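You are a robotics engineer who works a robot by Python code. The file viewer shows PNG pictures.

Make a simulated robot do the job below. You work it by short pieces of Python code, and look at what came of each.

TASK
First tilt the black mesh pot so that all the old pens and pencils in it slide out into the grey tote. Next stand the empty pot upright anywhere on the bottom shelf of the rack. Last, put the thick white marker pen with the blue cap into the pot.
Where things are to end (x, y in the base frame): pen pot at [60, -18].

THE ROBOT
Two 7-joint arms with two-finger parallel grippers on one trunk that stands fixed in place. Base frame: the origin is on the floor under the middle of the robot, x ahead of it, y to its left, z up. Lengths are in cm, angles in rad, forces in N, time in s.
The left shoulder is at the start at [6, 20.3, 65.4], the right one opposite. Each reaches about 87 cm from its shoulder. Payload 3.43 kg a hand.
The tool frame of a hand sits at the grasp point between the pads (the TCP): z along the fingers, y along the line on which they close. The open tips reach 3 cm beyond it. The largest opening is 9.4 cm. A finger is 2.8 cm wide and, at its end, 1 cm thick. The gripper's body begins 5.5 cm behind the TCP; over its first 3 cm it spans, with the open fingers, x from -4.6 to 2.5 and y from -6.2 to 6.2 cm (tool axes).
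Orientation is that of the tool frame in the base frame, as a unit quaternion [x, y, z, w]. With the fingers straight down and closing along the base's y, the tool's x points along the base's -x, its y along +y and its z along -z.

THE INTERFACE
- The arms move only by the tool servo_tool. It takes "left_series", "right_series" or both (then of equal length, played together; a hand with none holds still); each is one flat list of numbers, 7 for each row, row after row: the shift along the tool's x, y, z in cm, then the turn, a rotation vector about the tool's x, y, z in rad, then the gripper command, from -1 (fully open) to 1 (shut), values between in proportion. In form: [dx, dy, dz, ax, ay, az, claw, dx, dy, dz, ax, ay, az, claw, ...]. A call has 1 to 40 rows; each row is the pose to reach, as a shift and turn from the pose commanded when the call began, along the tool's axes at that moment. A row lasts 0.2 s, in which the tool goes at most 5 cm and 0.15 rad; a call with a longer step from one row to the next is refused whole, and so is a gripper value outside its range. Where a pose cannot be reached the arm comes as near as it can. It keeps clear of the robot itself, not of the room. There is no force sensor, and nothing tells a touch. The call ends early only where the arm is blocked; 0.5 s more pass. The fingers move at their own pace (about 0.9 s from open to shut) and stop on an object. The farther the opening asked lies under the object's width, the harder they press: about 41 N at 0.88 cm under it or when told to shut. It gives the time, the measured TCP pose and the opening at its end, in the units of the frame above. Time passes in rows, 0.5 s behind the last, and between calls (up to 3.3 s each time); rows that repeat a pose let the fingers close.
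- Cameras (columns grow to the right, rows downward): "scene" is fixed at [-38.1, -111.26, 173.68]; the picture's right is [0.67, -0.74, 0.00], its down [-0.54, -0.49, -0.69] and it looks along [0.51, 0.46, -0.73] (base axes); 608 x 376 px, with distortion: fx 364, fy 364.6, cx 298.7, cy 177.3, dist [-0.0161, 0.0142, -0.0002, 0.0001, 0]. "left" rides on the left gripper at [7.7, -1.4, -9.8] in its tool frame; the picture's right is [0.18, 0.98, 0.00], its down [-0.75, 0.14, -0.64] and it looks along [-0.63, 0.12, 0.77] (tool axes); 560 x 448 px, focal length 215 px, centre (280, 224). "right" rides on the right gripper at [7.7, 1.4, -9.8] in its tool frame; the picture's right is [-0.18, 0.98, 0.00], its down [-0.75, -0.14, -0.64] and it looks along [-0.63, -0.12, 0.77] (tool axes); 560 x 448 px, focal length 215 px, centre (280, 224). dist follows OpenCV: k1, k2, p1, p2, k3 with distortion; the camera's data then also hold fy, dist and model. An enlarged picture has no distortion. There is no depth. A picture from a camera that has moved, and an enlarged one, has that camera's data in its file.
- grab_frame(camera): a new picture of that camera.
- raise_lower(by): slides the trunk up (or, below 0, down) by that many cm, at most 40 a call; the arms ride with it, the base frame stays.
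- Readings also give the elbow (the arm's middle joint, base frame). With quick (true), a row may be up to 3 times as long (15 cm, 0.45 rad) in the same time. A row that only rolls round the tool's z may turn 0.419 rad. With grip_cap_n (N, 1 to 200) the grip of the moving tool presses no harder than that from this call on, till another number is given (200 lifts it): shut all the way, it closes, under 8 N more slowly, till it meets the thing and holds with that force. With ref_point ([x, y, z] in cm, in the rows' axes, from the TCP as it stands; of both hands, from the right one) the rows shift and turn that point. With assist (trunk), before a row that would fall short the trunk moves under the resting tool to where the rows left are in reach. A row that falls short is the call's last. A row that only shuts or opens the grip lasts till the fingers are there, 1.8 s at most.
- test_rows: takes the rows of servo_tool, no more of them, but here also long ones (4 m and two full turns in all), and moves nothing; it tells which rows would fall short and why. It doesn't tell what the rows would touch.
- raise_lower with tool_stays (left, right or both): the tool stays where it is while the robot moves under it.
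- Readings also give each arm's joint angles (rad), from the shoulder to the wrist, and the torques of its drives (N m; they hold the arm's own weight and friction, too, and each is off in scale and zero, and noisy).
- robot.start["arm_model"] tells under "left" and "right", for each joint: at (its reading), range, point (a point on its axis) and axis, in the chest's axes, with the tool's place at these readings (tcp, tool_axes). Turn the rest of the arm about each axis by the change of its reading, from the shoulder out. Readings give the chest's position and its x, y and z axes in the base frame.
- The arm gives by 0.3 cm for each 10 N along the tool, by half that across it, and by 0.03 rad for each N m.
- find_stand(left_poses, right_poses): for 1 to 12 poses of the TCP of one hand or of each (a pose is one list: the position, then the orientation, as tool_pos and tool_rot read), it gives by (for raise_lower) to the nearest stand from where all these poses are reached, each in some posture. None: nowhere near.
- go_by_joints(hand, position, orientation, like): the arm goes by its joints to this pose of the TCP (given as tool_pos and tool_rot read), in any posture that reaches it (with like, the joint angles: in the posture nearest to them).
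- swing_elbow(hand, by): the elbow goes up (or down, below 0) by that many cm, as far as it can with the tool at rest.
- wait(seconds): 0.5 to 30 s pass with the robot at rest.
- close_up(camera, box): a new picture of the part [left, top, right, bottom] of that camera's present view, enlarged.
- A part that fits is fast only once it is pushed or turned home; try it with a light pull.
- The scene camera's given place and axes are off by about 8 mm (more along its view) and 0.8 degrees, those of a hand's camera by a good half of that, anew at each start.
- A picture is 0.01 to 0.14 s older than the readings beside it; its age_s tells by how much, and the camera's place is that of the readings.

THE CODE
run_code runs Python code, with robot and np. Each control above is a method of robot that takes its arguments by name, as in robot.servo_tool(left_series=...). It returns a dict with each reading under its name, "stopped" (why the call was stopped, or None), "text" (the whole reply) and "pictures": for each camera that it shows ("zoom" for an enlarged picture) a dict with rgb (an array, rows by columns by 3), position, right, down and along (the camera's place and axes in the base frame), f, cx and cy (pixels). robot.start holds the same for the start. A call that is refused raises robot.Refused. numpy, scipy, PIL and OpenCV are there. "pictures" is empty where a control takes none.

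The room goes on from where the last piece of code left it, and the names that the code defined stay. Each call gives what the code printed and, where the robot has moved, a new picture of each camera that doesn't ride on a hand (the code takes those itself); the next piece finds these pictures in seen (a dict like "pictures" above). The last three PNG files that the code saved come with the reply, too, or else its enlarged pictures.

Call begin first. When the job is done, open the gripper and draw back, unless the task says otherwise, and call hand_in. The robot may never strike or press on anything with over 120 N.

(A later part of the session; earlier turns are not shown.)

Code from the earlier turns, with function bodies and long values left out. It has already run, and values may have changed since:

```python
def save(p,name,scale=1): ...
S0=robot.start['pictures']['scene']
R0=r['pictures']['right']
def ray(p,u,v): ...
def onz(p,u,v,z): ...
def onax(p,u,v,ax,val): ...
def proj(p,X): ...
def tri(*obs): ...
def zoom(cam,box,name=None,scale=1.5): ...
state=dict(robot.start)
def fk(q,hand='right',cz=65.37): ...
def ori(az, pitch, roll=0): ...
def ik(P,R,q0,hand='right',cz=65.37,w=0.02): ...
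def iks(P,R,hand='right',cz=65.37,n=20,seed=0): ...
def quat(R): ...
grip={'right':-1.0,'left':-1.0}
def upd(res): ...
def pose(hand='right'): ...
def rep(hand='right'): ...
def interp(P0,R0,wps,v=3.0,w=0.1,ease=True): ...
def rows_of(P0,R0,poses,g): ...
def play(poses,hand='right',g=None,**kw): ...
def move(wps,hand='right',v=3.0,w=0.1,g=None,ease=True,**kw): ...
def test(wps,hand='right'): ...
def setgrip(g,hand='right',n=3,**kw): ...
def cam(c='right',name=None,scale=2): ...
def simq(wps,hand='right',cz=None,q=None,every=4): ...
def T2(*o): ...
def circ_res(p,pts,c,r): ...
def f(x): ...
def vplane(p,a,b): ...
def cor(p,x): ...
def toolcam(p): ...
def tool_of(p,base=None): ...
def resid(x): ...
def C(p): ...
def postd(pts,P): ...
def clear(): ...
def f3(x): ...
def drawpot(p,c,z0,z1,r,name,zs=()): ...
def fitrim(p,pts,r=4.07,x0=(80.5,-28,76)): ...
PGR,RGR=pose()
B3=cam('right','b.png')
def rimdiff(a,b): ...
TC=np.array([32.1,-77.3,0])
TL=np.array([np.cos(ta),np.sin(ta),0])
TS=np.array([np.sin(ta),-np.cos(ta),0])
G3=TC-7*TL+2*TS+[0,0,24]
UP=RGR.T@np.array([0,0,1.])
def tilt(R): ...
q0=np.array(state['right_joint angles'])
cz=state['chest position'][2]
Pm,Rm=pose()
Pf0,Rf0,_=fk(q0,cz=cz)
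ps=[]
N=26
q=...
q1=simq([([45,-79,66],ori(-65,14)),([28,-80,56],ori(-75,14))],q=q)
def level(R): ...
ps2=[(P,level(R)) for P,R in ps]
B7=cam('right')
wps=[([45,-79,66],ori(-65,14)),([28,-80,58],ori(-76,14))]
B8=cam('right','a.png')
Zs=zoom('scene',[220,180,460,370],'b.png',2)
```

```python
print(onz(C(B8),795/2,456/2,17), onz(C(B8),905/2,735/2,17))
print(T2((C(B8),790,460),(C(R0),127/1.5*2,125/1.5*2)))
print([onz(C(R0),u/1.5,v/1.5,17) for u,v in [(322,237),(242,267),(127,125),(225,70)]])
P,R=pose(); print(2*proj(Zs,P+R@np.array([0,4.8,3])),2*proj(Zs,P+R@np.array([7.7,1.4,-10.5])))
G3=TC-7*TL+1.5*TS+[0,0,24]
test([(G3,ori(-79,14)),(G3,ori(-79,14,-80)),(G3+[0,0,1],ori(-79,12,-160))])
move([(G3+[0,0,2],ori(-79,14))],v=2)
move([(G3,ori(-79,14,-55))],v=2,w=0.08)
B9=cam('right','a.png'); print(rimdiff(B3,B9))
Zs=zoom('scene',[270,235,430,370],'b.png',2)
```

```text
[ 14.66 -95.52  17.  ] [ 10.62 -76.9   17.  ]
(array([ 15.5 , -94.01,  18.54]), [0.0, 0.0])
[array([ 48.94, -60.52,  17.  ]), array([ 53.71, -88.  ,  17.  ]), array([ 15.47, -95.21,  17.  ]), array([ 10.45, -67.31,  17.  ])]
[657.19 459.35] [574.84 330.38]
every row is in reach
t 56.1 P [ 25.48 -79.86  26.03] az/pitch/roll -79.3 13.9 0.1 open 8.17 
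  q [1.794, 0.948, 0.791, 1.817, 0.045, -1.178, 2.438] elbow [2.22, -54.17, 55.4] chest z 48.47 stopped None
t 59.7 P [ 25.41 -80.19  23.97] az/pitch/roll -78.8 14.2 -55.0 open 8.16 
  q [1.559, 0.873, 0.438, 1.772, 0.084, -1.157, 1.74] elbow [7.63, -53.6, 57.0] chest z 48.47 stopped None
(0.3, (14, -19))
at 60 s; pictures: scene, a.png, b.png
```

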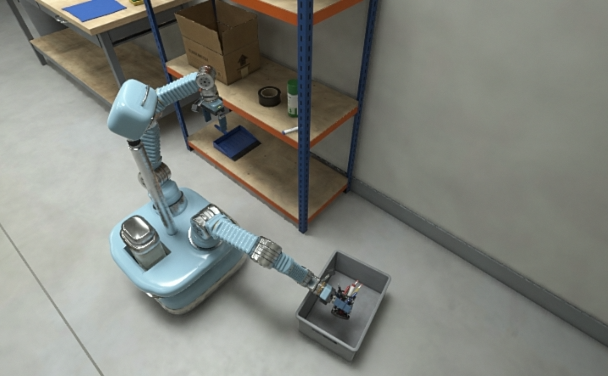

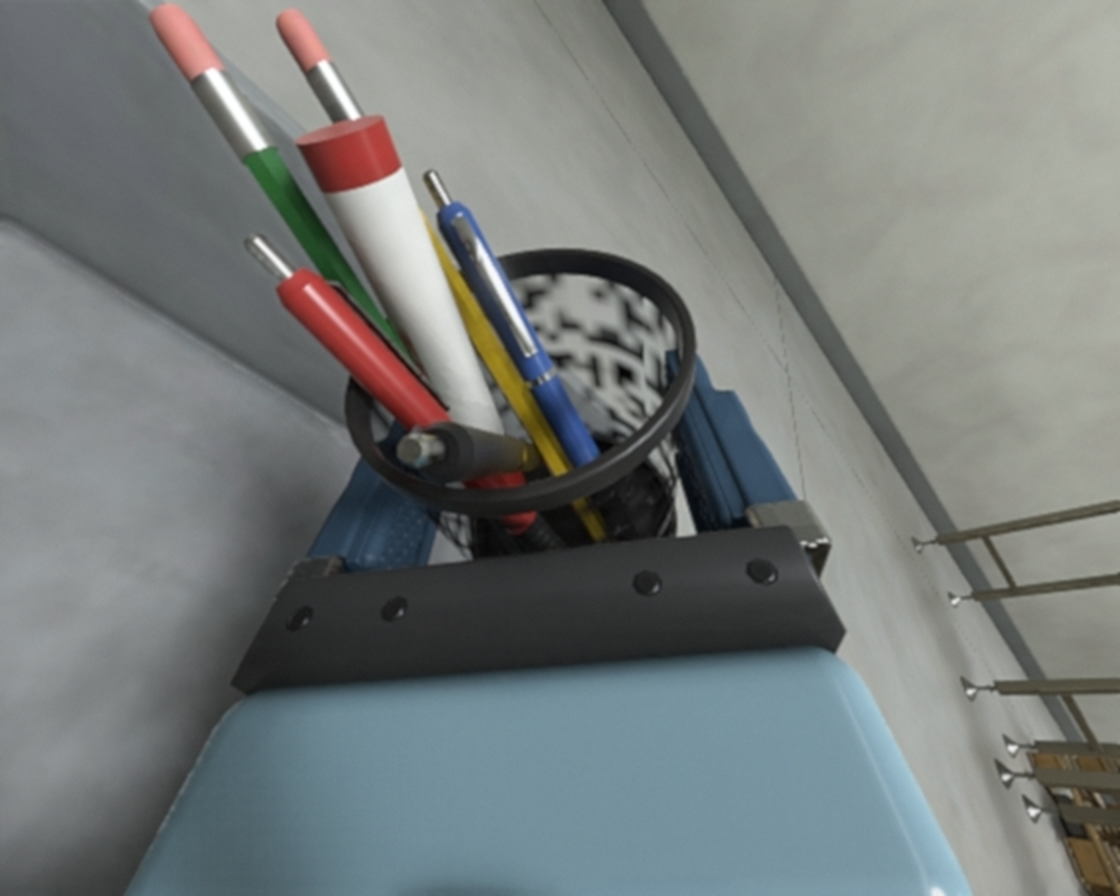

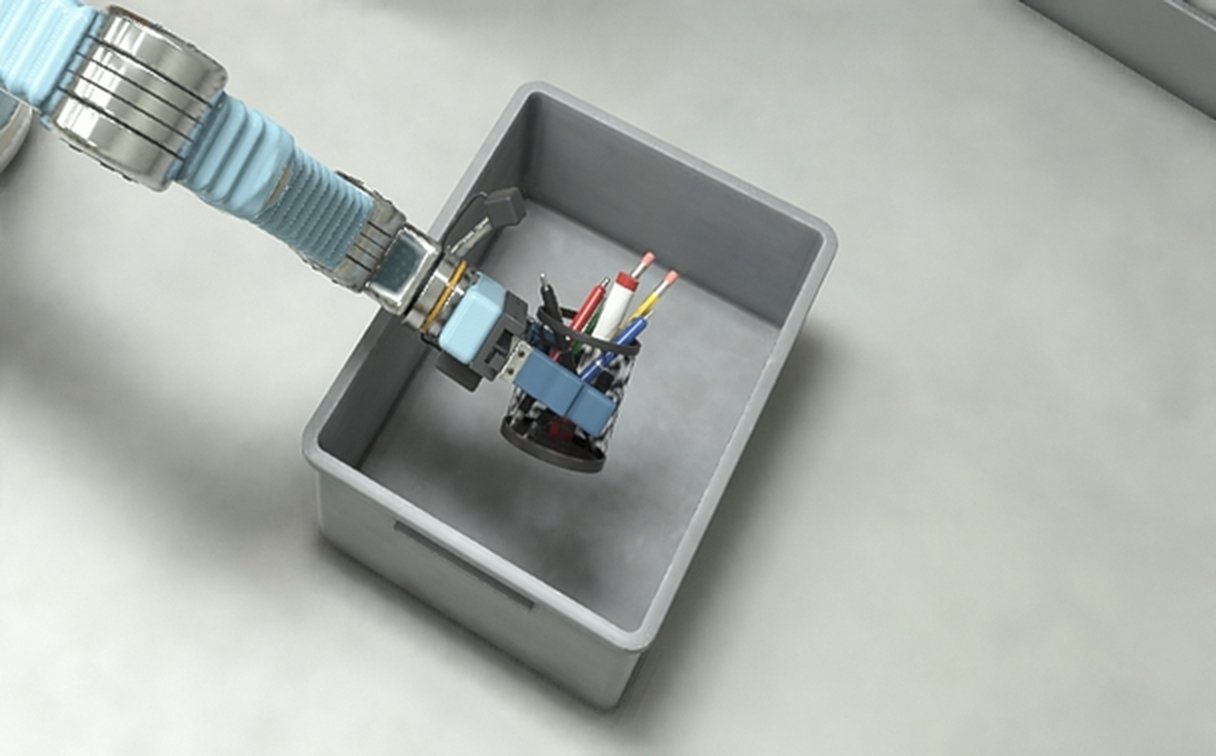

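```python
move([(G3+[0,0,-2],ori(-79,15,-90)),(G3+[0,0,-2],ori(-79,15,-122))],v=1,w=0.05)
upd(robot.wait(seconds=1.5))
B10=cam('right','a.png')
Zs=zoom('scene',[270,235,430,370],'b.png',2)
```

```text
t 66.2 P [ 25.54 -80.17  21.99] az/pitch/roll -79.3 14.7 -122.1 open 8.16 
  q [1.276, 0.859, 0.058, 1.747, 0.161, -1.136, 0.822] elbow [14.54, -52.33, 57.5] chest z 48.07 stopped None
at 68 s; pictures: scene, a.png, b.png
```

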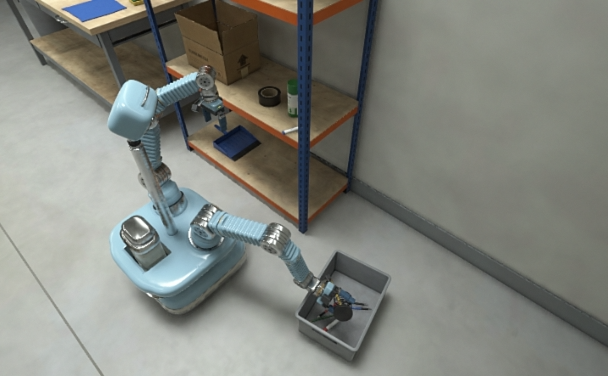

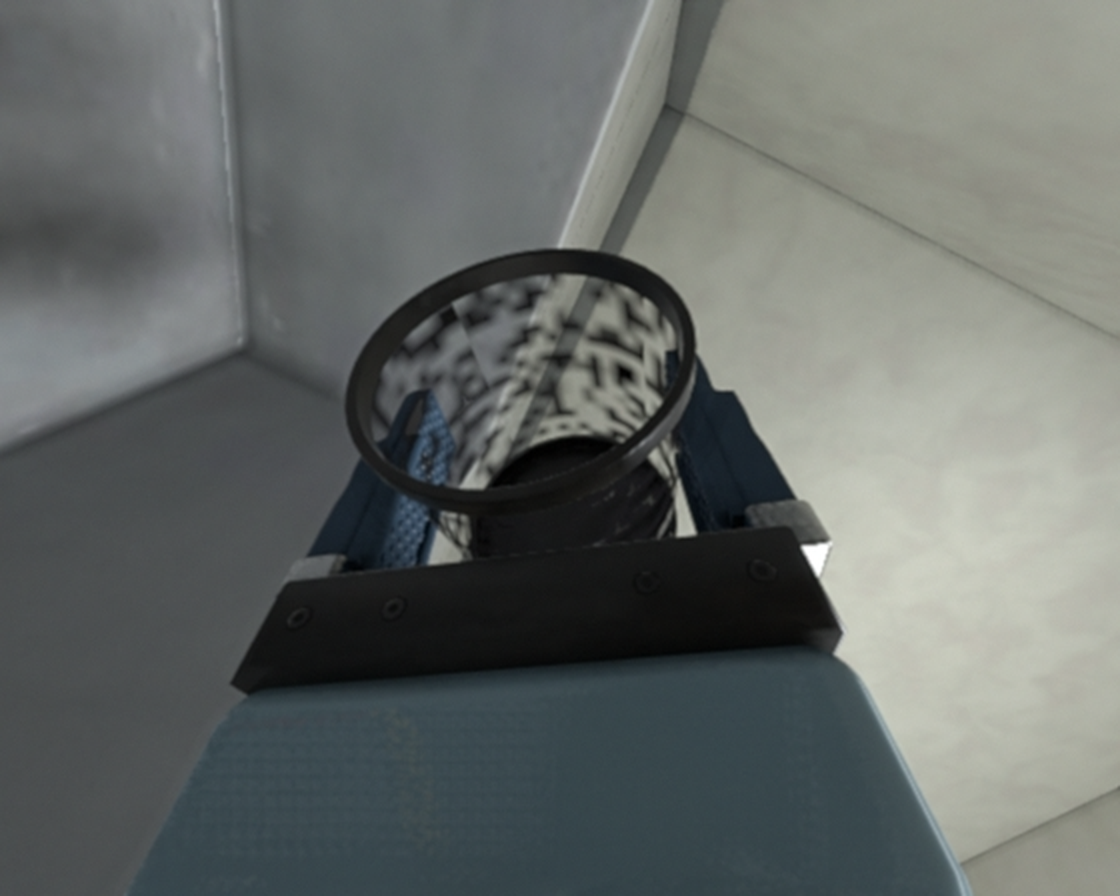

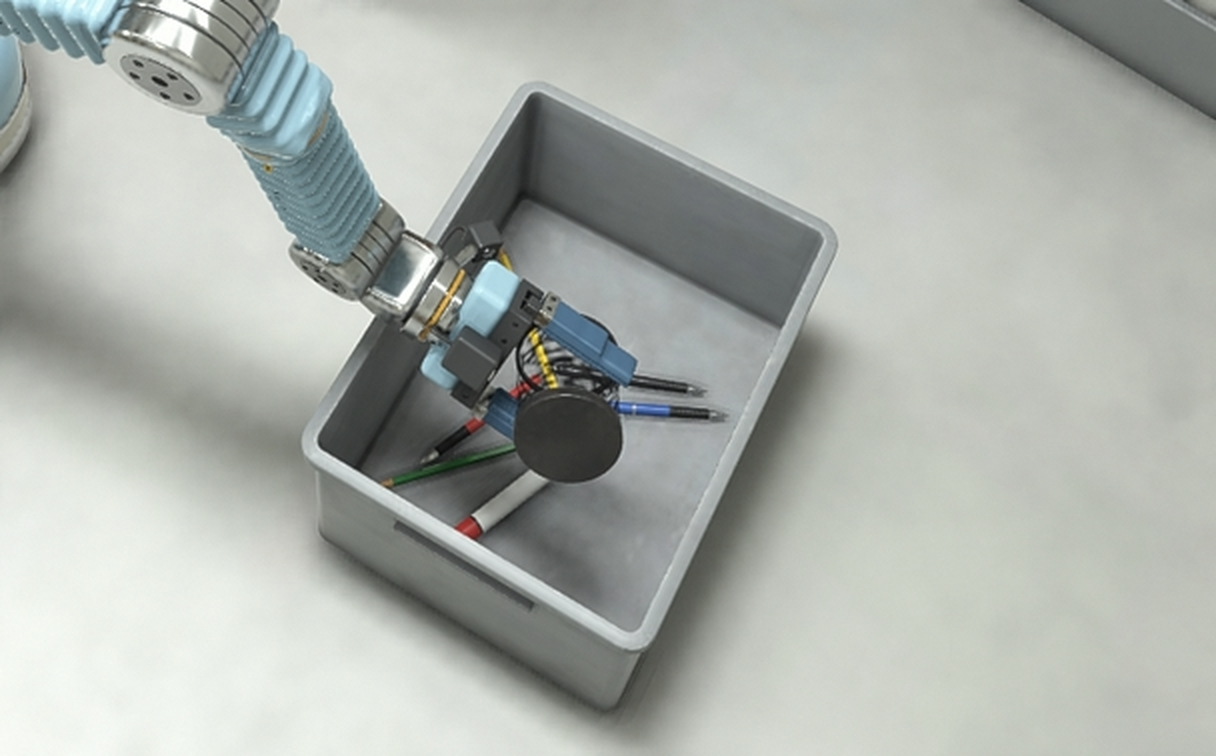

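```python
move([(G3+[0,0,3],ori(-79,13,-150))],v=1.5,w=0.08)
upd(robot.wait(seconds=1))
move([(G3+[0,0,10],ori(-79,14,-70)),(np.array([38,-62,42]),ori(-50,14,0))],v=3,w=0.11)
B11=cam('right','a.png')
Zs=zoom('scene',[270,235,430,370],'b.png',2)
```

```text
t 69.8 P [ 25.35 -80.05  26.96] az/pitch/roll -79.1 13.4 -150.1 open 8.16 
  q [1.145, 0.737, -0.105, 1.836, 0.185, -1.108, 0.426] elbow [16.56, -50.31, 62.03] chest z 48.07 stopped None
t 77.7 P [ 37.99 -61.91  42.11] az/pitch/roll -49.8 13.9 0.1 open 8.16 
  q [1.63, 0.316, 0.791, 2.339, 0.023, -1.031, 2.684] elbow [7.78, -43.41, 73.59] chest z 48.3 stopped None
at 78 s; pictures: scene, a.png, b.png
```

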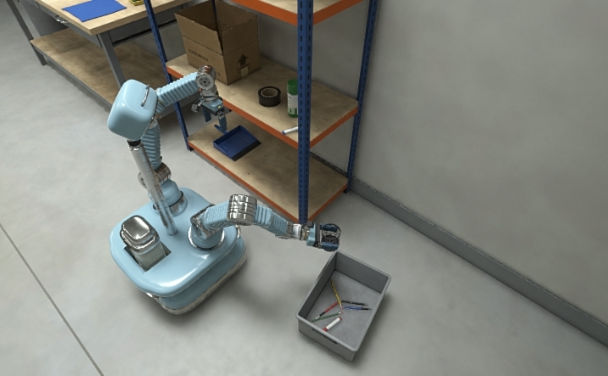

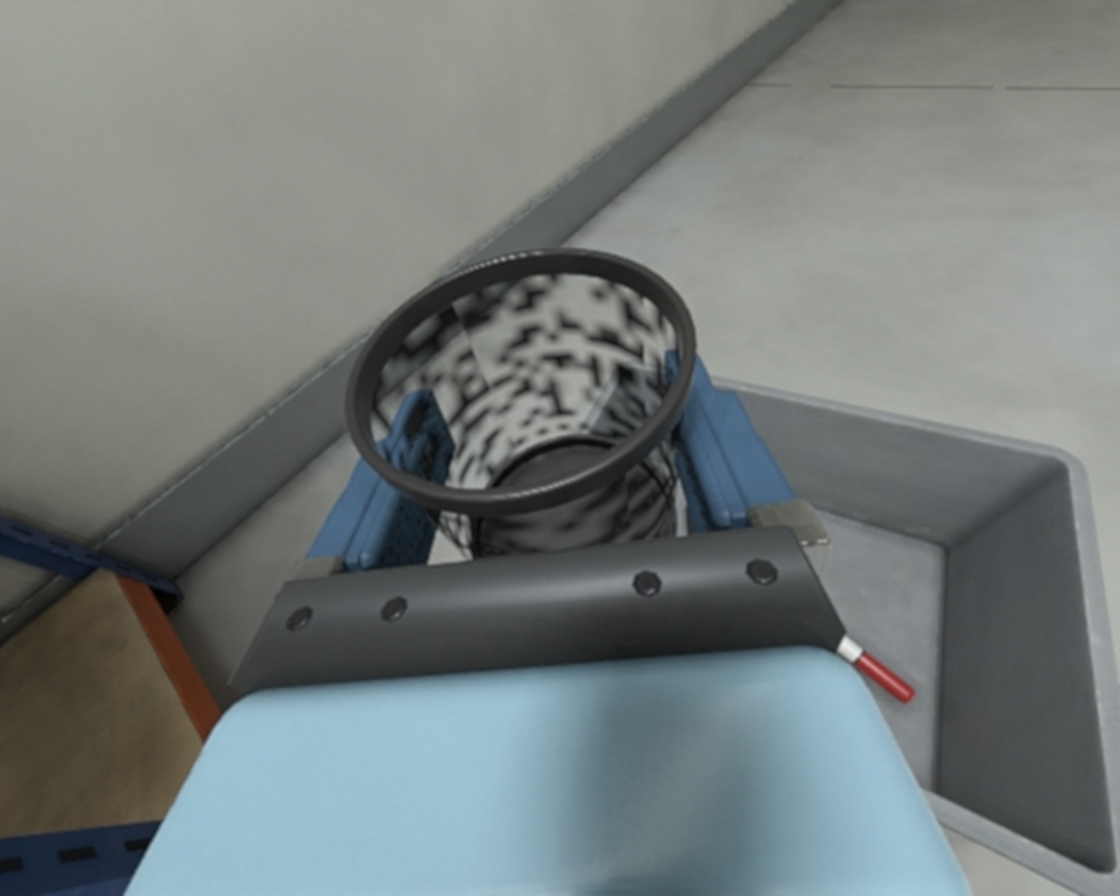

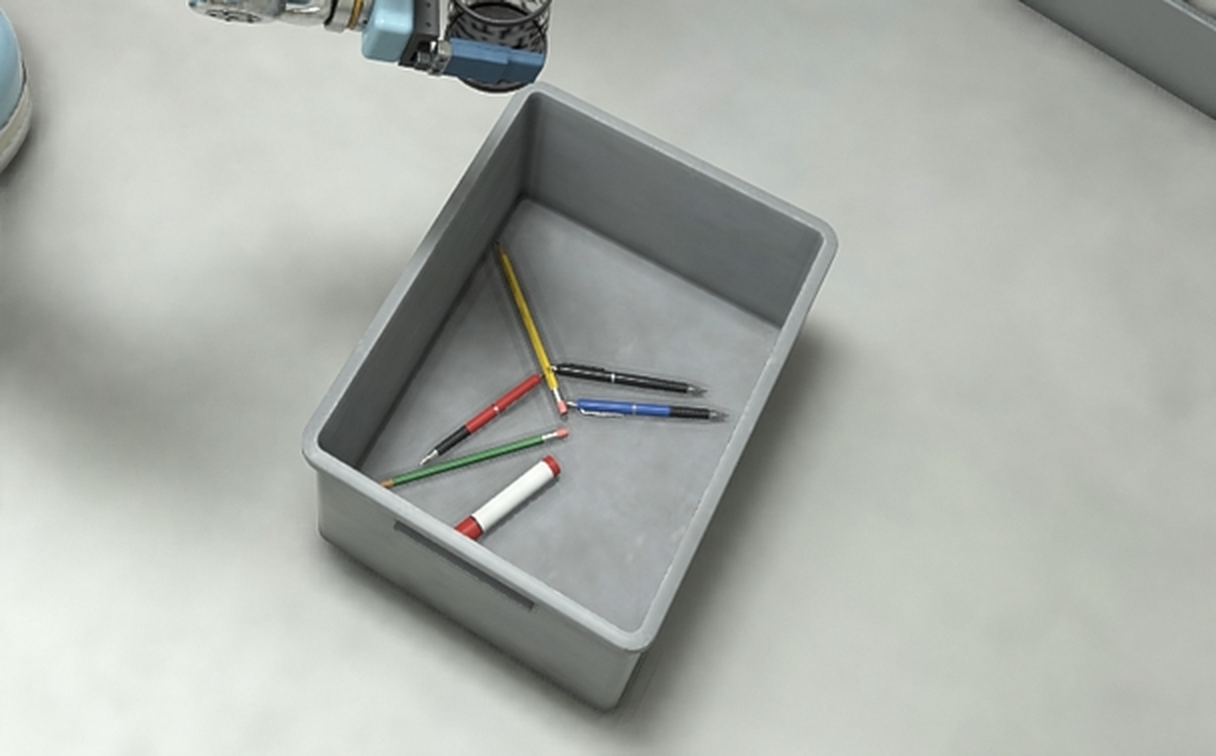

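```python
print('base outline',[onz(S0,u,v,0) for u,v in [(243,268),(215,297),(180,315)]], [onz(S0,u,v,50) for u,v in [(232,210),(215,240),(165,272)]])
wps=[([44,-48,32],ori(-30,25)),([44,-32,25],ori(-15,35)),([45,-20,23],ori(-5,35)),([52,-18,21],ori(0,20)),([59.7,-18,19],ori(0,14)),([59.7,-18,14],ori(0,14))]
q=simq(wps,every=2); test(wps)
```

```text
base outline [array([ 14.81, -23.75,   0.  ]), array([ -5.54, -25.42,   0.  ]), array([-22.79, -20.01,   0.  ])] [array([ 15.15, -24.62,  50.  ]), array([  0.47, -31.19,  50.  ]), array([-21.24, -28.4 ,  50.  ])]
[ 39.23 -59.14  40.3 ] q [ 1.59  0.36  0.79  2.38  0.01 -1.05  2.64] e 0.00 elb [  8.27 -44.75  72.75] wr [ 25.51 -44.98  45.92]
[ 41.61 -53.57  36.15] q [ 1.5   0.47  0.77  2.43 -0.01 -1.07  2.54] e 0.00 elb [  9.81 -47.07  69.96] wr [ 26.5  -41.72  43.32]
[ 44. -48.  32.] q [ 1.39  0.6   0.73  2.44 -0.02 -1.07  2.44] e 0.00 elb [ 12.31 -49.12  66.45] wr [ 27.91 -38.71  40.67]
[ 44.  -41.6  29.2] q [ 1.29  0.69  0.7   2.52  0.01 -1.14  2.35] e 0.00 elb [ 15.03 -49.86  63.93] wr [ 27.65 -34.25  39.14]
[ 44.  -35.2  26.4] q [ 1.16  0.81  0.66  2.56  0.05 -1.22  2.26] e 0.00 elb [ 18.76 -50.06  60.57] wr [ 27.67 -29.85  37.57]
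[ 44.25 -29.    24.5 ] q [ 1.03  0.95  0.64  2.57  0.09 -1.31  2.2 ] e 0.38 elb [ 23.15 -49.13  56.84] wr [ 28.19 -25.44  36.1 ]
[ 44.75 -23.    23.5 ] q [ 0.89  1.07  0.63  2.57  0.11 -1.42  2.15] e 0.16 elb [ 27.51 -46.9   53.49] wr [ 28.24 -20.8   35.19]
[ 47.33 -19.33  22.33] q [ 0.81  1.18  0.59  2.48  0.   -1.47  2.13] e 0.00 elb [ 30.32 -44.81  50.33] wr [ 29.61 -18.32  32.59]
[ 52. -18.  21.] q [ 0.77  1.28  0.53  2.3  -0.23 -1.44  2.15] e 0.00 elb [ 31.69 -43.42  47.24] wr [ 32.74 -17.99  28.02]
[ 59.7 -18.   19. ] q [ 0.71  1.37  0.53  2.   -0.31 -1.32  2.21] e 0.00 elb [ 33.29 -41.22  44.82] wr [ 39.81 -17.99  23.97]
[ 59.7 -18.   14. ] q [ 0.71  1.48  0.48  1.88 -0.39 -1.3   2.25] e 0.00 elb [ 33.3  -40.15  40.96] wr [ 39.81 -17.99  18.97]
right hand would fall short: row 8, 9 (row 8: joint 4 at its end (1 is at the shoulder); short by 3.0 cm and 0.035 rad; another posture of the arm reaches the last pose; with assist the robot looks for a place from which the rows are in reach)
at 78 s; pictures: scene
```

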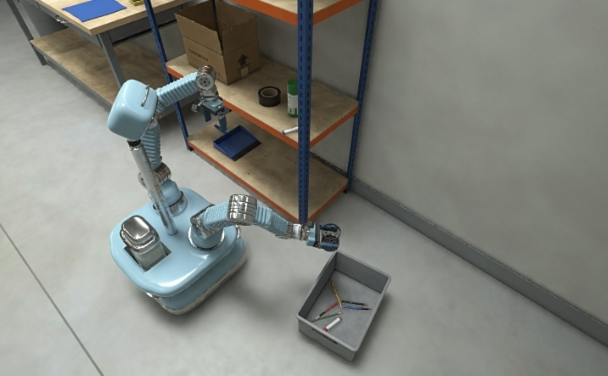

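```python
upd(robot.raise_lower(by=6)); rep()
wps=[([44,-48,30],ori(-30,28)),([43.5,-32,21],ori(-15,40)),([44,-19,21],ori(-3,40))]
q=simq(wps+[([52,-18,21],ori(0,20)),([59.7,-18,19],ori(0,14)),([59.7,-18,14],ori(0,14))],every=2); test(wps+[([52,-18,21],ori(0,20)),([59.7,-18,19],ori(0,14)),([59.7,-18,14],ori(0,14))])
```

```text
t 79.0 P [ 38.09 -61.93  48.07] az/pitch/roll -49.7 13.8 0.1 open 8.16 
  q [1.641, 0.316, 0.803, 2.339, 0.024, -1.028, 2.679] elbow [7.64, -43.52, 79.8] chest z 54.17 stopped None
[ 39.02 -59.61  45.26] q [ 1.6   0.4   0.78  2.37  0.   -1.06  2.62] e 0.00 elb [  8.18 -45.62  77.72] wr [ 25.47 -45.31  50.93]
[ 41.01 -54.97  39.16] q [ 1.5   0.57  0.73  2.39 -0.04 -1.11  2.5 ] e 0.00 elb [  9.92 -49.12  73.  ] wr [ 26.36 -42.62  46.45]
[ 43.   -50.32  33.05] q [ 1.4   0.75  0.66  2.37 -0.08 -1.13  2.41] e 0.00 elb [ 12.54 -51.53  67.62] wr [ 27.59 -40.13  41.92]
[ 43.9 -44.8  28.2] q [ 1.31  0.89  0.6   2.37 -0.1  -1.15  2.32] e 0.00 elb [ 15.41 -52.34  63.28] wr [ 28.17 -36.73  38.58]
[ 43.7 -38.4  24.6] q [ 1.21  1.    0.55  2.4  -0.07 -1.2   2.24] e 0.00 elb [ 18.63 -52.05  59.62] wr [ 28.09 -32.32  36.42]
[ 43.5 -32.   21. ] q [ 1.1   1.13  0.51  2.39 -0.04 -1.24  2.17] e 0.00 elb [ 22.28 -50.78  55.58] wr [ 28.34 -27.93  34.18]
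[ 43.75 -25.5   21.  ] q [ 0.99  1.23  0.51  2.42 -0.02 -1.34  2.12] e 0.00 elb [ 25.91 -48.55  53.17] wr [ 28.24 -23.04  34.18]
[ 44. -19.  21.] q [ 0.86  1.33  0.53  2.42  0.02 -1.41  2.07] e 0.00 elb [ 29.62 -45.32  50.87] wr [ 28.32 -18.17  34.18]
[ 49.33 -18.33  21.  ] q [ 0.83  1.4   0.49  2.26 -0.23 -1.42  2.1 ] e 0.00 elb [ 30.42 -44.1   48.57] wr [ 31.02 -18.03  30.21]
[ 55.85 -18.    20.  ] q [ 0.78  1.48  0.49  2.02 -0.39 -1.35  2.17] e 0.00 elb [ 31.71 -42.04  46.45] wr [ 36.25 -17.99  26.  ]
[ 59.7 -18.   16.5] q [ 0.74  1.58  0.48  1.78 -0.46 -1.27  2.25] e 0.00 elb [ 32.39 -39.84  43.48] wr [ 39.81 -17.99  21.47]
[ 59.7 -18.   14. ] q [ 0.74  1.64  0.45  1.71 -0.5  -1.25  2.28] e 0.00 elb [ 32.19 -39.02  41.7 ] wr [ 39.81 -17.99  18.97]
every row is in reach
at 79 s; pictures: scene
```

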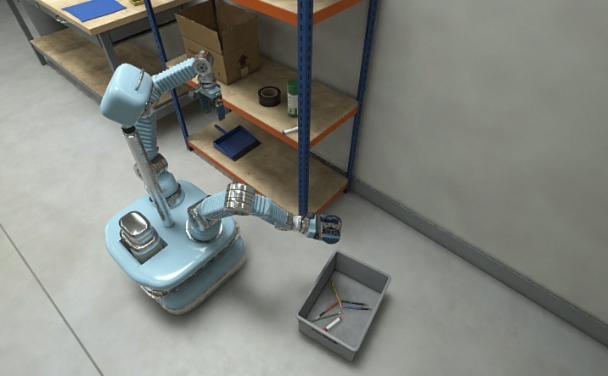

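```python
move(wps[:1],v=2.5,w=0.08); D0=cam('right','a.png')
move(wps[1:],v=2.2,w=0.08); D1=cam('right','b.png')
move([([52,-18,22],ori(0,20))],v=2,w=0.07); D2=cam('right','c.png')
```

```text
t 81.9 P [ 44.08 -48.16  30.04] az/pitch/roll -30.1 28.3 0.0 open 8.16 
  q [1.354, 0.827, 0.632, 2.342, -0.093, -1.122, 2.363] elbow [14.12, -52.23, 64.92] chest z 54.17 stopped None
t 86.2 P [ 43.77 -19.2   20.82] az/pitch/roll -3.4 40.0 -0.4 open 8.16 
  q [0.876, 1.335, 0.531, 2.426, 0.009, -1.421, 2.049] elbow [29.49, -45.52, 50.51] chest z 54.24 stopped None
t 88.0 P [ 51.99 -17.68  22.16] az/pitch/roll 0.0 19.7 0.0 open 8.16 
  q [0.822, 1.428, 0.508, 2.19, -0.344, -1.422, 2.11] elbow [30.48, -43.5, 47.72] chest z 54.26 stopped None
at 88 s; pictures: scene, a.png, b.png, c.png
```

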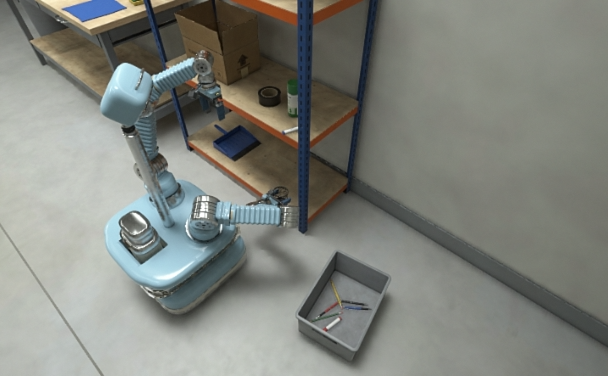

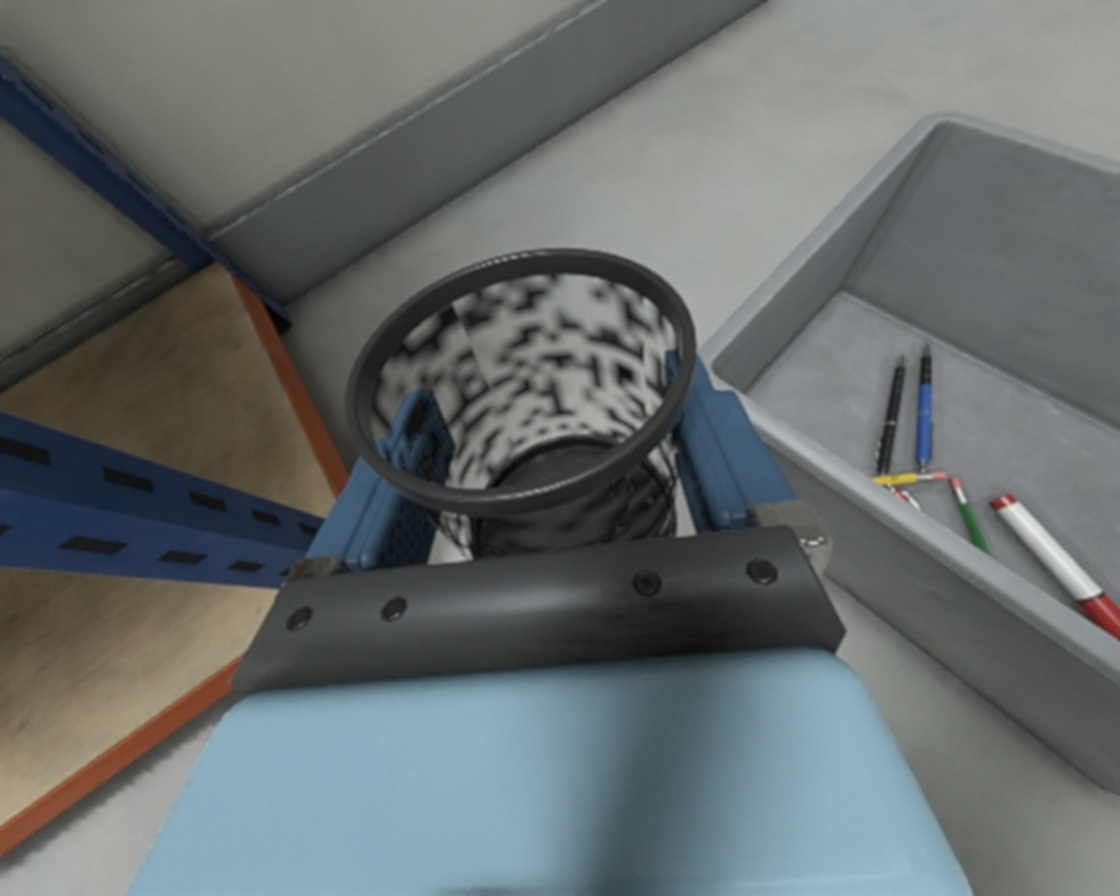

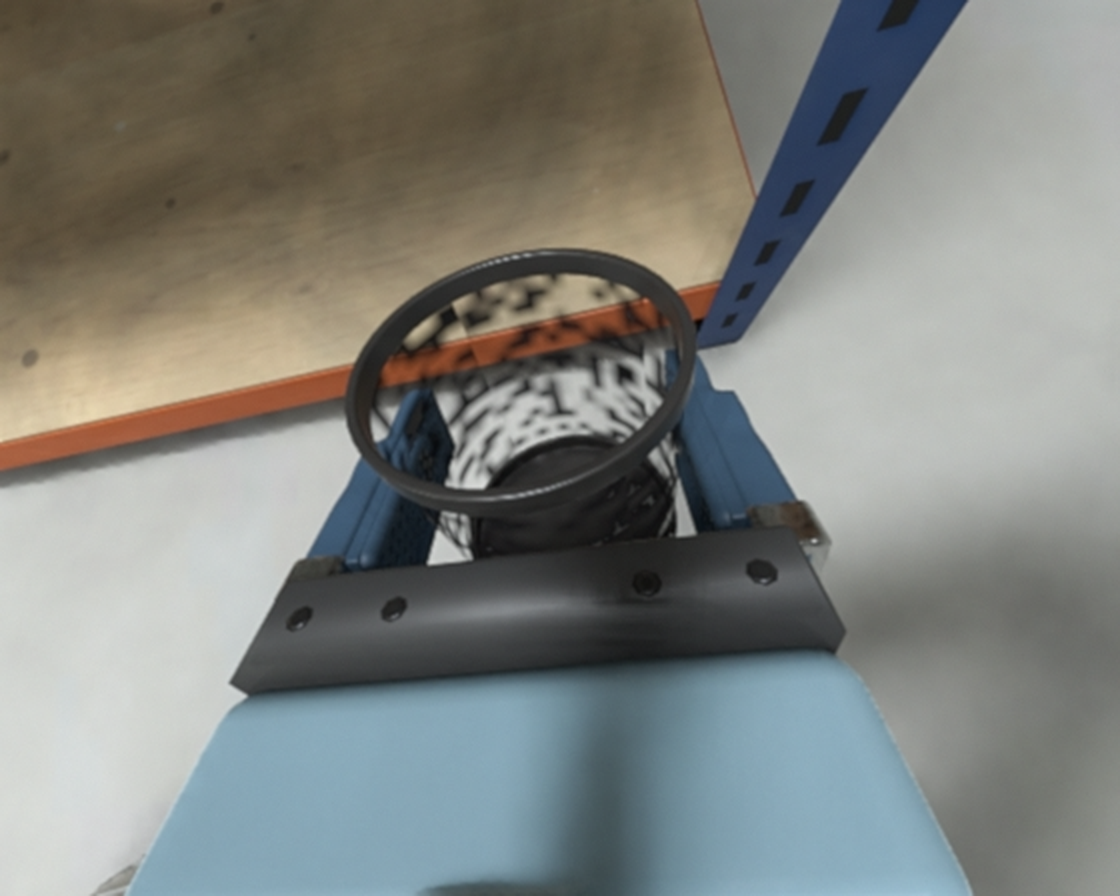

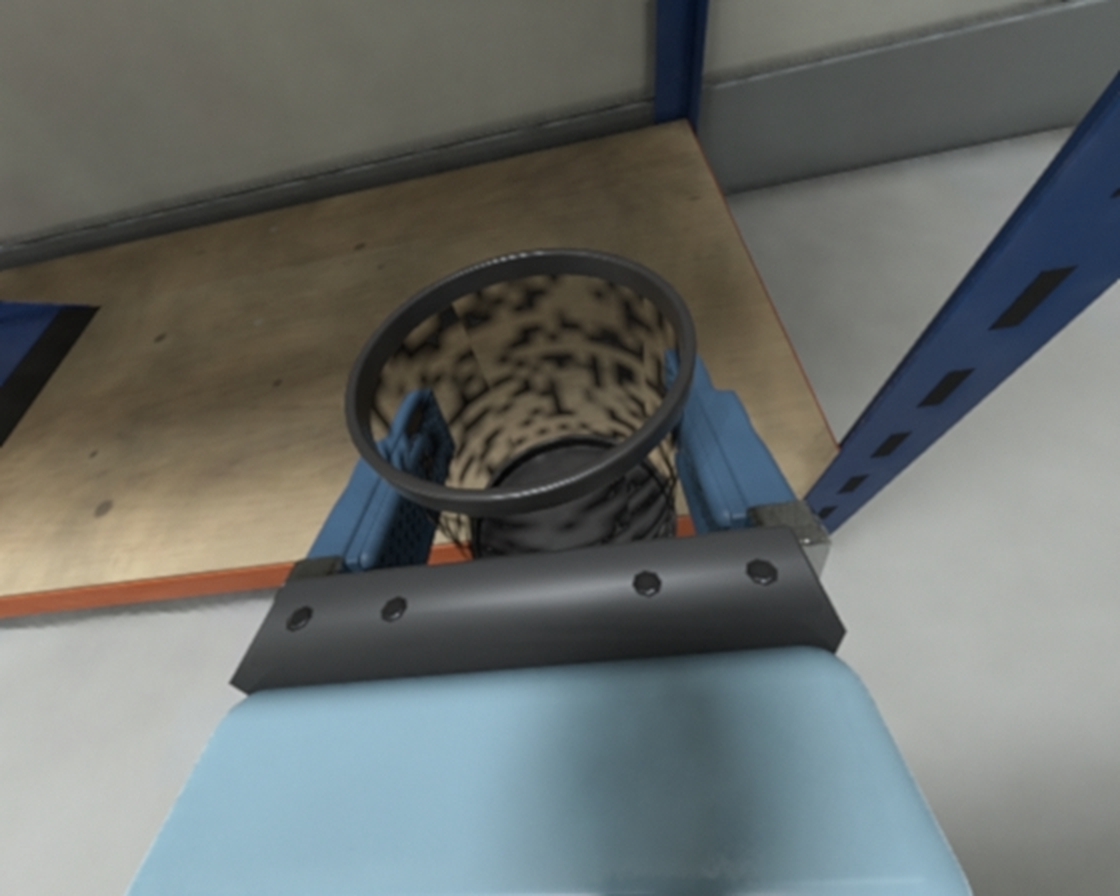

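```python
move([([59.8,-18,20],ori(0,14))],v=2,w=0.07); upd(robot.wait(seconds=0.5)); D3=cam('right','a.png')
for a,b in [((30,357),(103,508)),((171,203),(278,383)),((216,8),(360,246))]:
    print(T2((C(D1),*a),(C(D2),*b)))
for z in (8,9,10,11):
    print(z,'front x',[round(onz(C(p),u/2,v/2,z)[0],2) for p,u,v in [(D0,2,826),(D0,238,658),(D1,2,442),(D1,340,365),(D1,715,282),(D2,2,597),(D2,290,562)]],
     'right y',[round(onz(C(p),u/2,v/2,z)[1],2) for p,u,v in [(D0,232,277),(D0,332,490),(D1,696,2),(D1,754,200),(D2,688,125),(D2,835,445)]])
```

```text
t 89.7 P [ 60.22 -18.16  19.78] az/pitch/roll -0.1 14.1 -0.1 open 8.16 
  q [0.764, 1.517, 0.538, 1.864, -0.419, -1.264, 2.183] elbow [32.11, -41.19, 45.54] chest z 54.26 stopped None
(array([59.45, 17.87, 10.19]), [0.07, 0.07])
(array([69.9 ,  7.49,  9.42]), [0.08, 0.08])
(array([90.49,  5.18,  7.67]), [0.11, 0.11])
8 front x [np.float64(54.47), np.float64(54.57), np.float64(54.68), np.float64(54.91), np.float64(54.97), np.float64(54.25), np.float64(54.53)] right y [np.float64(-31.44), np.float64(-31.57), np.float64(-33.08), np.float64(-33.16), np.float64(-33.01), np.float64(-33.54)]
9 front x [np.float64(54.01), np.float64(54.11), np.float64(54.17), np.float64(54.39), np.float64(54.44), np.float64(53.9), np.float64(54.17)] right y [np.float64(-31.9), np.float64(-32.03), np.float64(-32.61), np.float64(-32.69), np.float64(-32.49), np.float64(-33.01)]
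10 front x [np.float64(53.55), np.float64(53.65), np.float64(53.66), np.float64(53.87), np.float64(53.92), np.float64(53.55), np.float64(53.81)] right y [np.float64(-32.37), np.float64(-32.49), np.float64(-32.14), np.float64(-32.22), np.float64(-31.98), np.float64(-32.47)]
11 front x [np.float64(53.1), np.float64(53.19), np.float64(53.15), np.float64(53.35), np.float64(53.4), np.float64(53.21), np.float64(53.45)] right y [np.float64(-32.83), np.float64(-32.95), np.float64(-31.67), np.float64(-31.74), np.float64(-31.46), np.float64(-31.93)]
at 90 s; pictures: scene, a.png
```

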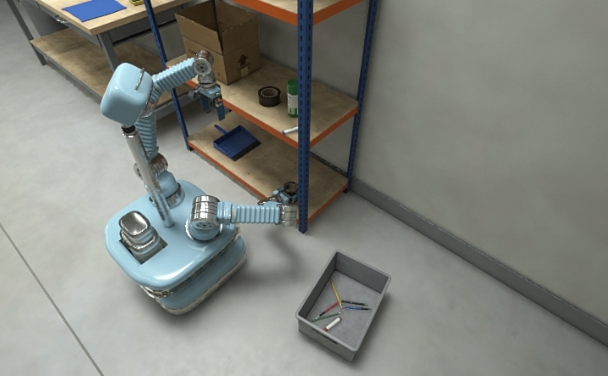

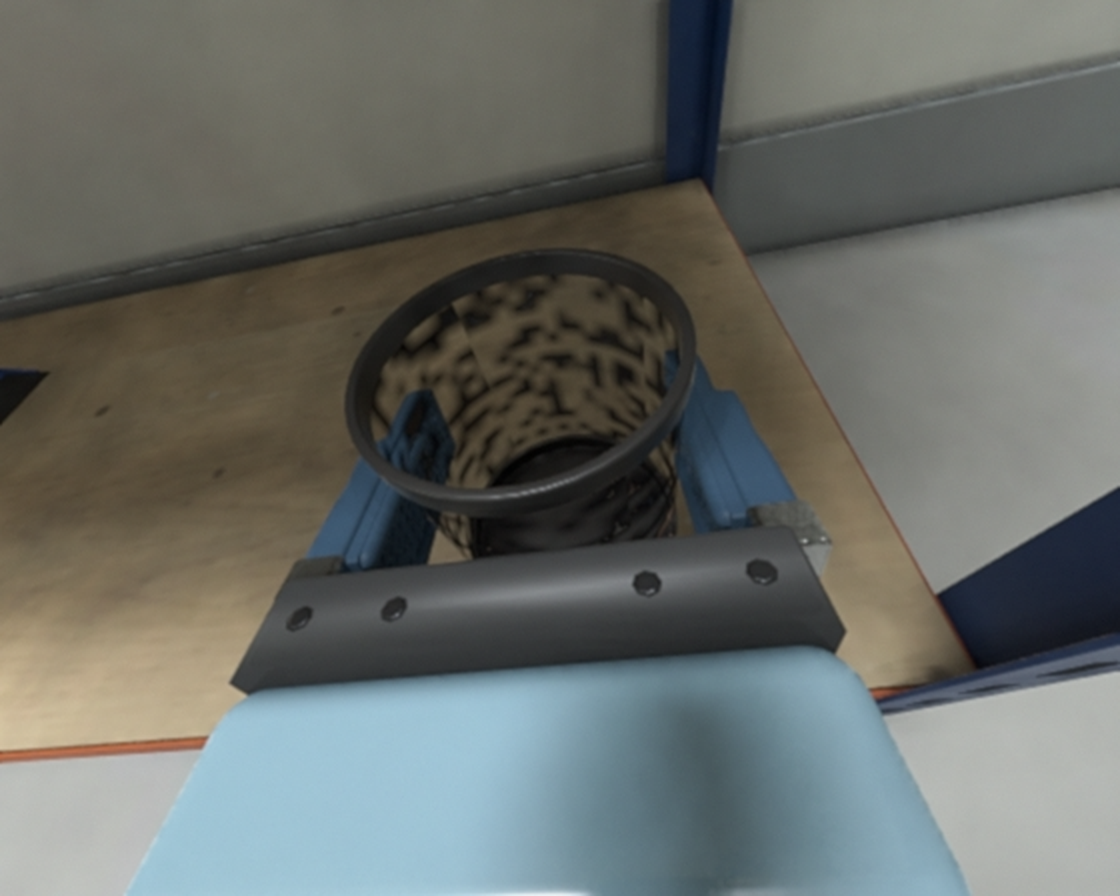

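```python
for z in (9,9.5,10,10.5):
    print(z,'front x',[float(round(onz(C(p),u/2,v/2,z)[0],2)) for p,u,v in [(D3,2,752),(D3,205,738),(D3,872,688)]],
     'right y',[float(round(onz(C(p),u/2,v/2,z)[1],2)) for p,u,v in [(D3,745,258),(D3,972,666)]])
RP=ori(0,14.1)
move([([59.8,-18,17],RP)],v=1.0)
upd(robot.wait(seconds=0.5)); rep()
def step(d,hand='right',n=1):
    P,R=pose(hand); dl=R.T@np.array(d,float)
    rows=[]
    for i in range(1,n+1): rows+=[float(x) for x in dl*i/n]+[0,0,0,grip[hand]]
    return upd(robot.servo_tool(**{hand+'_series':rows}))
base=np.array(state['right_joint torques']); print(pose()[0],base)
for i in range(10):
    step([0,0,-0.3],n=2); t=np.array(state['right_joint torques']); print(pose()[0],t,t-base)
    if abs((t-base)[5])>0.5 or pose()[0][2]<14.9: break
rep()
D4=cam('right','a.png'); Zs=zoom('scene',[250,165,330,225],'b.png',2)
```

```text
9 front x [53.9, 53.97, 54.3] right y [-32.86, -33.15]
9.5 front x [53.87, 53.94, 54.26] right y [-32.56, -32.85]
10 front x [53.83, 53.9, 54.21] right y [-32.26, -32.55]
10.5 front x [53.8, 53.86, 54.17] right y [-31.97, -32.24]
t 91.3 P [ 59.38 -17.74  17.07] az/pitch/roll -0.1 14.1 -0.1 open 8.16 
  q [0.761, 1.576, 0.497, 1.81, -0.464, -1.278, 2.215] elbow [32.07, -40.13, 43.47] chest z 54.25 stopped None
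t 91.8 P [ 59.38 -17.75  17.07] az/pitch/roll -0.1 14.1 -0.1 open 8.16 
  q [0.761, 1.576, 0.497, 1.81, -0.464, -1.276, 2.215] elbow [32.07, -40.13, 43.47] chest z 54.25 stopped None
[ 59.38 -17.75  17.07] [ -7.   -15.82   8.92   0.73  -1.27  -0.95   0.  ]
[ 59.65 -18.01  16.64] [ -7.12 -15.27   8.78   0.62  -1.32  -1.03   0.04] [-0.12  0.55 -0.14 -0.11 -0.05 -0.08  0.04]
[ 59.5  -17.83  16.42] [ -7.03 -15.2    8.72   0.57  -1.31  -0.97   0.02] [-0.03  0.62 -0.2  -0.16 -0.04 -0.02  0.02]
[ 59.54 -17.85  16.12] [ -7.01 -15.22   8.73   0.57  -1.34  -1.01   0.01] [-0.01  0.6  -0.19 -0.16 -0.07 -0.06  0.01]
[ 59.43 -17.9   15.87] [ -6.98 -15.29   8.74   0.63  -1.33  -1.05  -0.02] [ 0.02  0.53 -0.18 -0.1  -0.06 -0.1  -0.02]
[ 59.47 -17.83  15.66] [ -6.92 -15.28   8.73   0.77  -1.24  -1.07  -0.05] [ 0.08  0.54 -0.19  0.04  0.03 -0.12 -0.05]
[ 59.51 -17.82  15.15] [ -6.99 -15.22   8.59   0.61  -1.21  -0.96   0.01] [ 0.01  0.6  -0.33 -0.12  0.06 -0.01  0.01]
[ 59.47 -17.83  15.14] [ -5.01 -12.48   5.89   0.63  -0.4   -0.32   0.07] [ 1.99  3.34 -3.03 -0.1   0.87  0.63  0.07]
t 97.0 P [ 59.47 -17.83  15.14] az/pitch/roll -0.0 14.1 -0.2 open 8.16 
  q [0.761, 1.616, 0.482, 1.754, -0.492, -1.264, 2.234] elbow [32.04, -39.87, 42.33] chest z 54.27 stopped None
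at 97 s; pictures: scene, a.png, b.png
```

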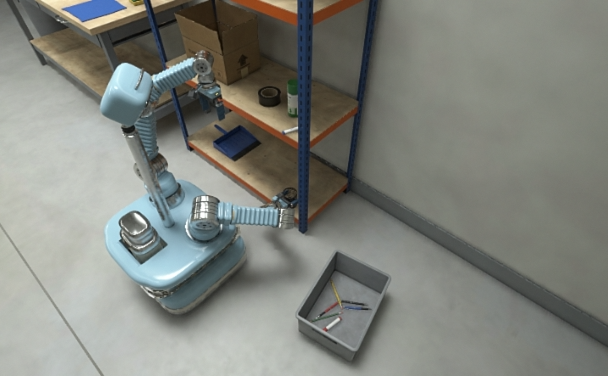

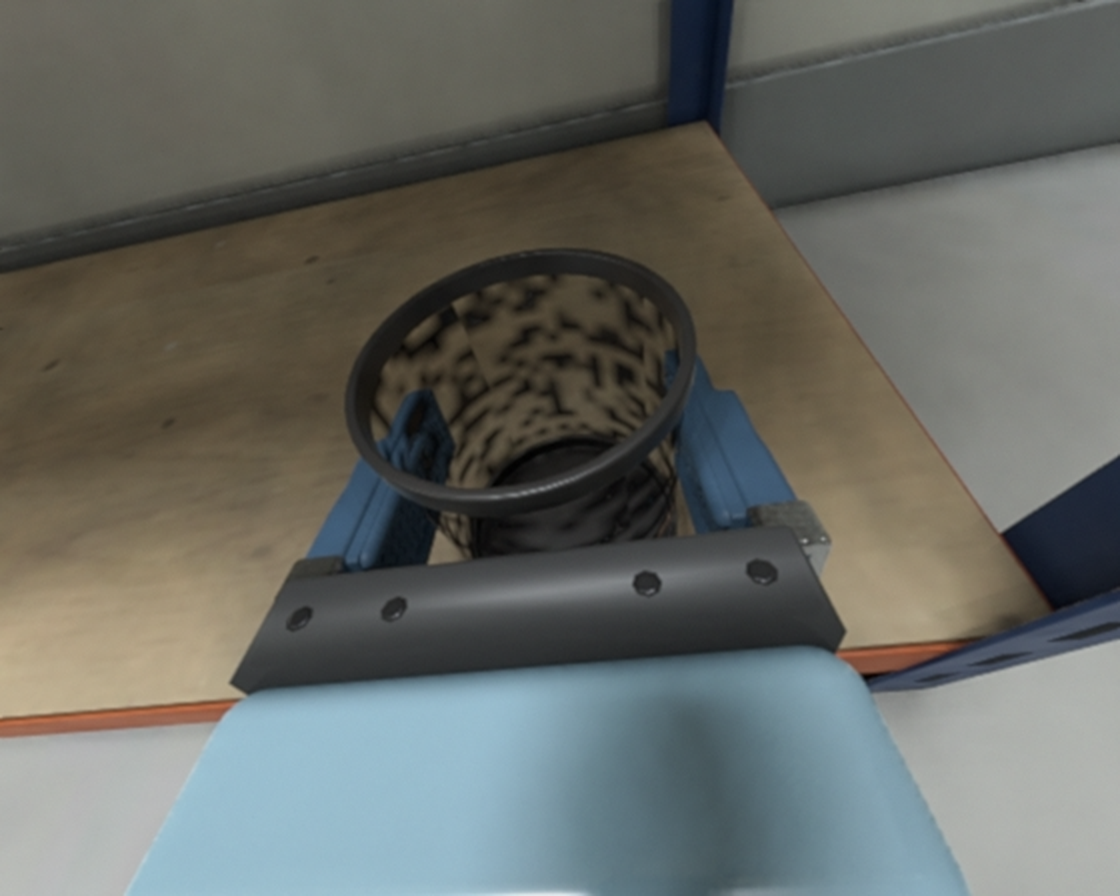

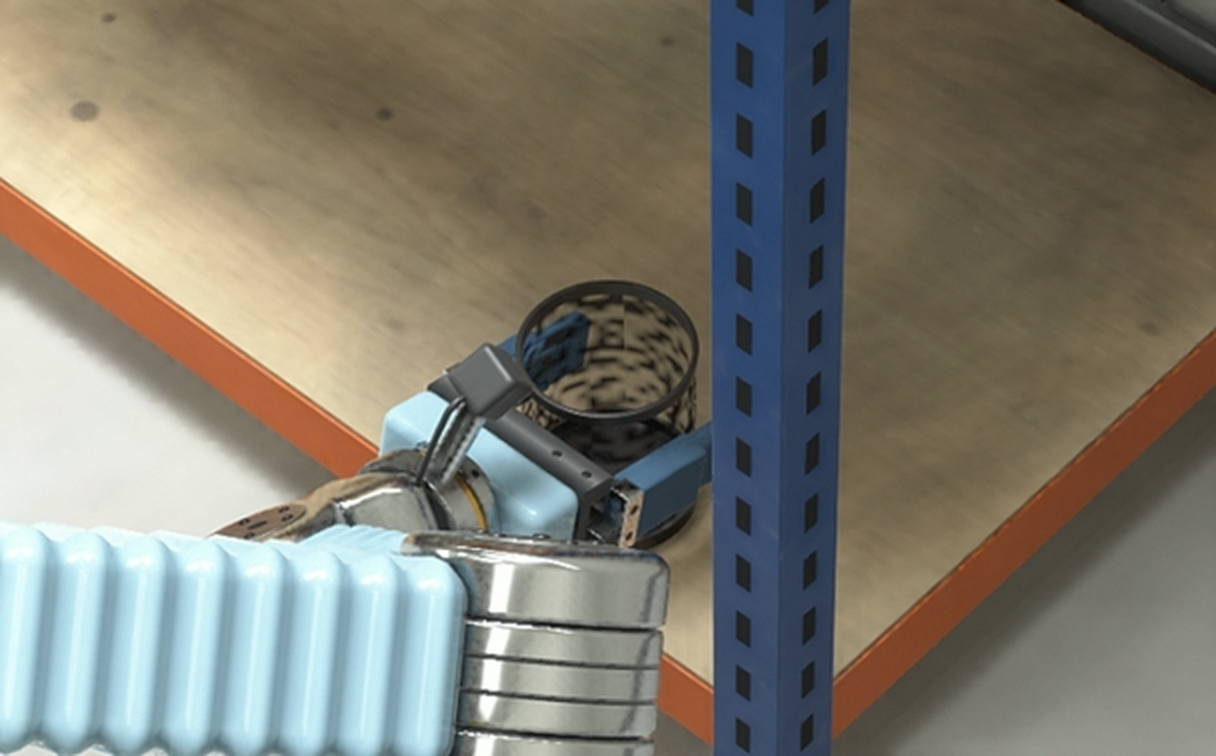

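```python
setgrip(-1.0,n=4)
P,R=pose()
move([(P+[-8,0,0.6],R)],v=1.0)
upd(robot.wait(seconds=0.5))
D5=cam('right'); D5z=zoom('right',[130,40,430,280],'a.png',2)
drawpot(C(D5z),[59.7,-17.85],9.85,19.65,4.07,'a.png')
```

```text
t 98.2 P [ 59.43 -17.97  14.95] az/pitch/roll 0.3 13.8 0.3 open 9.43 
  q [0.764, 1.62, 0.478, 1.747, -0.506, -1.257, 2.246] elbow [31.55, -39.67, 42.11] chest z 54.25 stopped None
t 100.9 P [ 51.45 -17.88  15.7 ] az/pitch/roll 0.3 13.8 0.3 open 9.43 
  q [0.853, 1.611, 0.394, 1.977, -0.59, -1.443, 2.196] elbow [29.28, -42.07, 41.27] chest z 54.56 stopped None
at 101 s; pictures: scene, a.png
```

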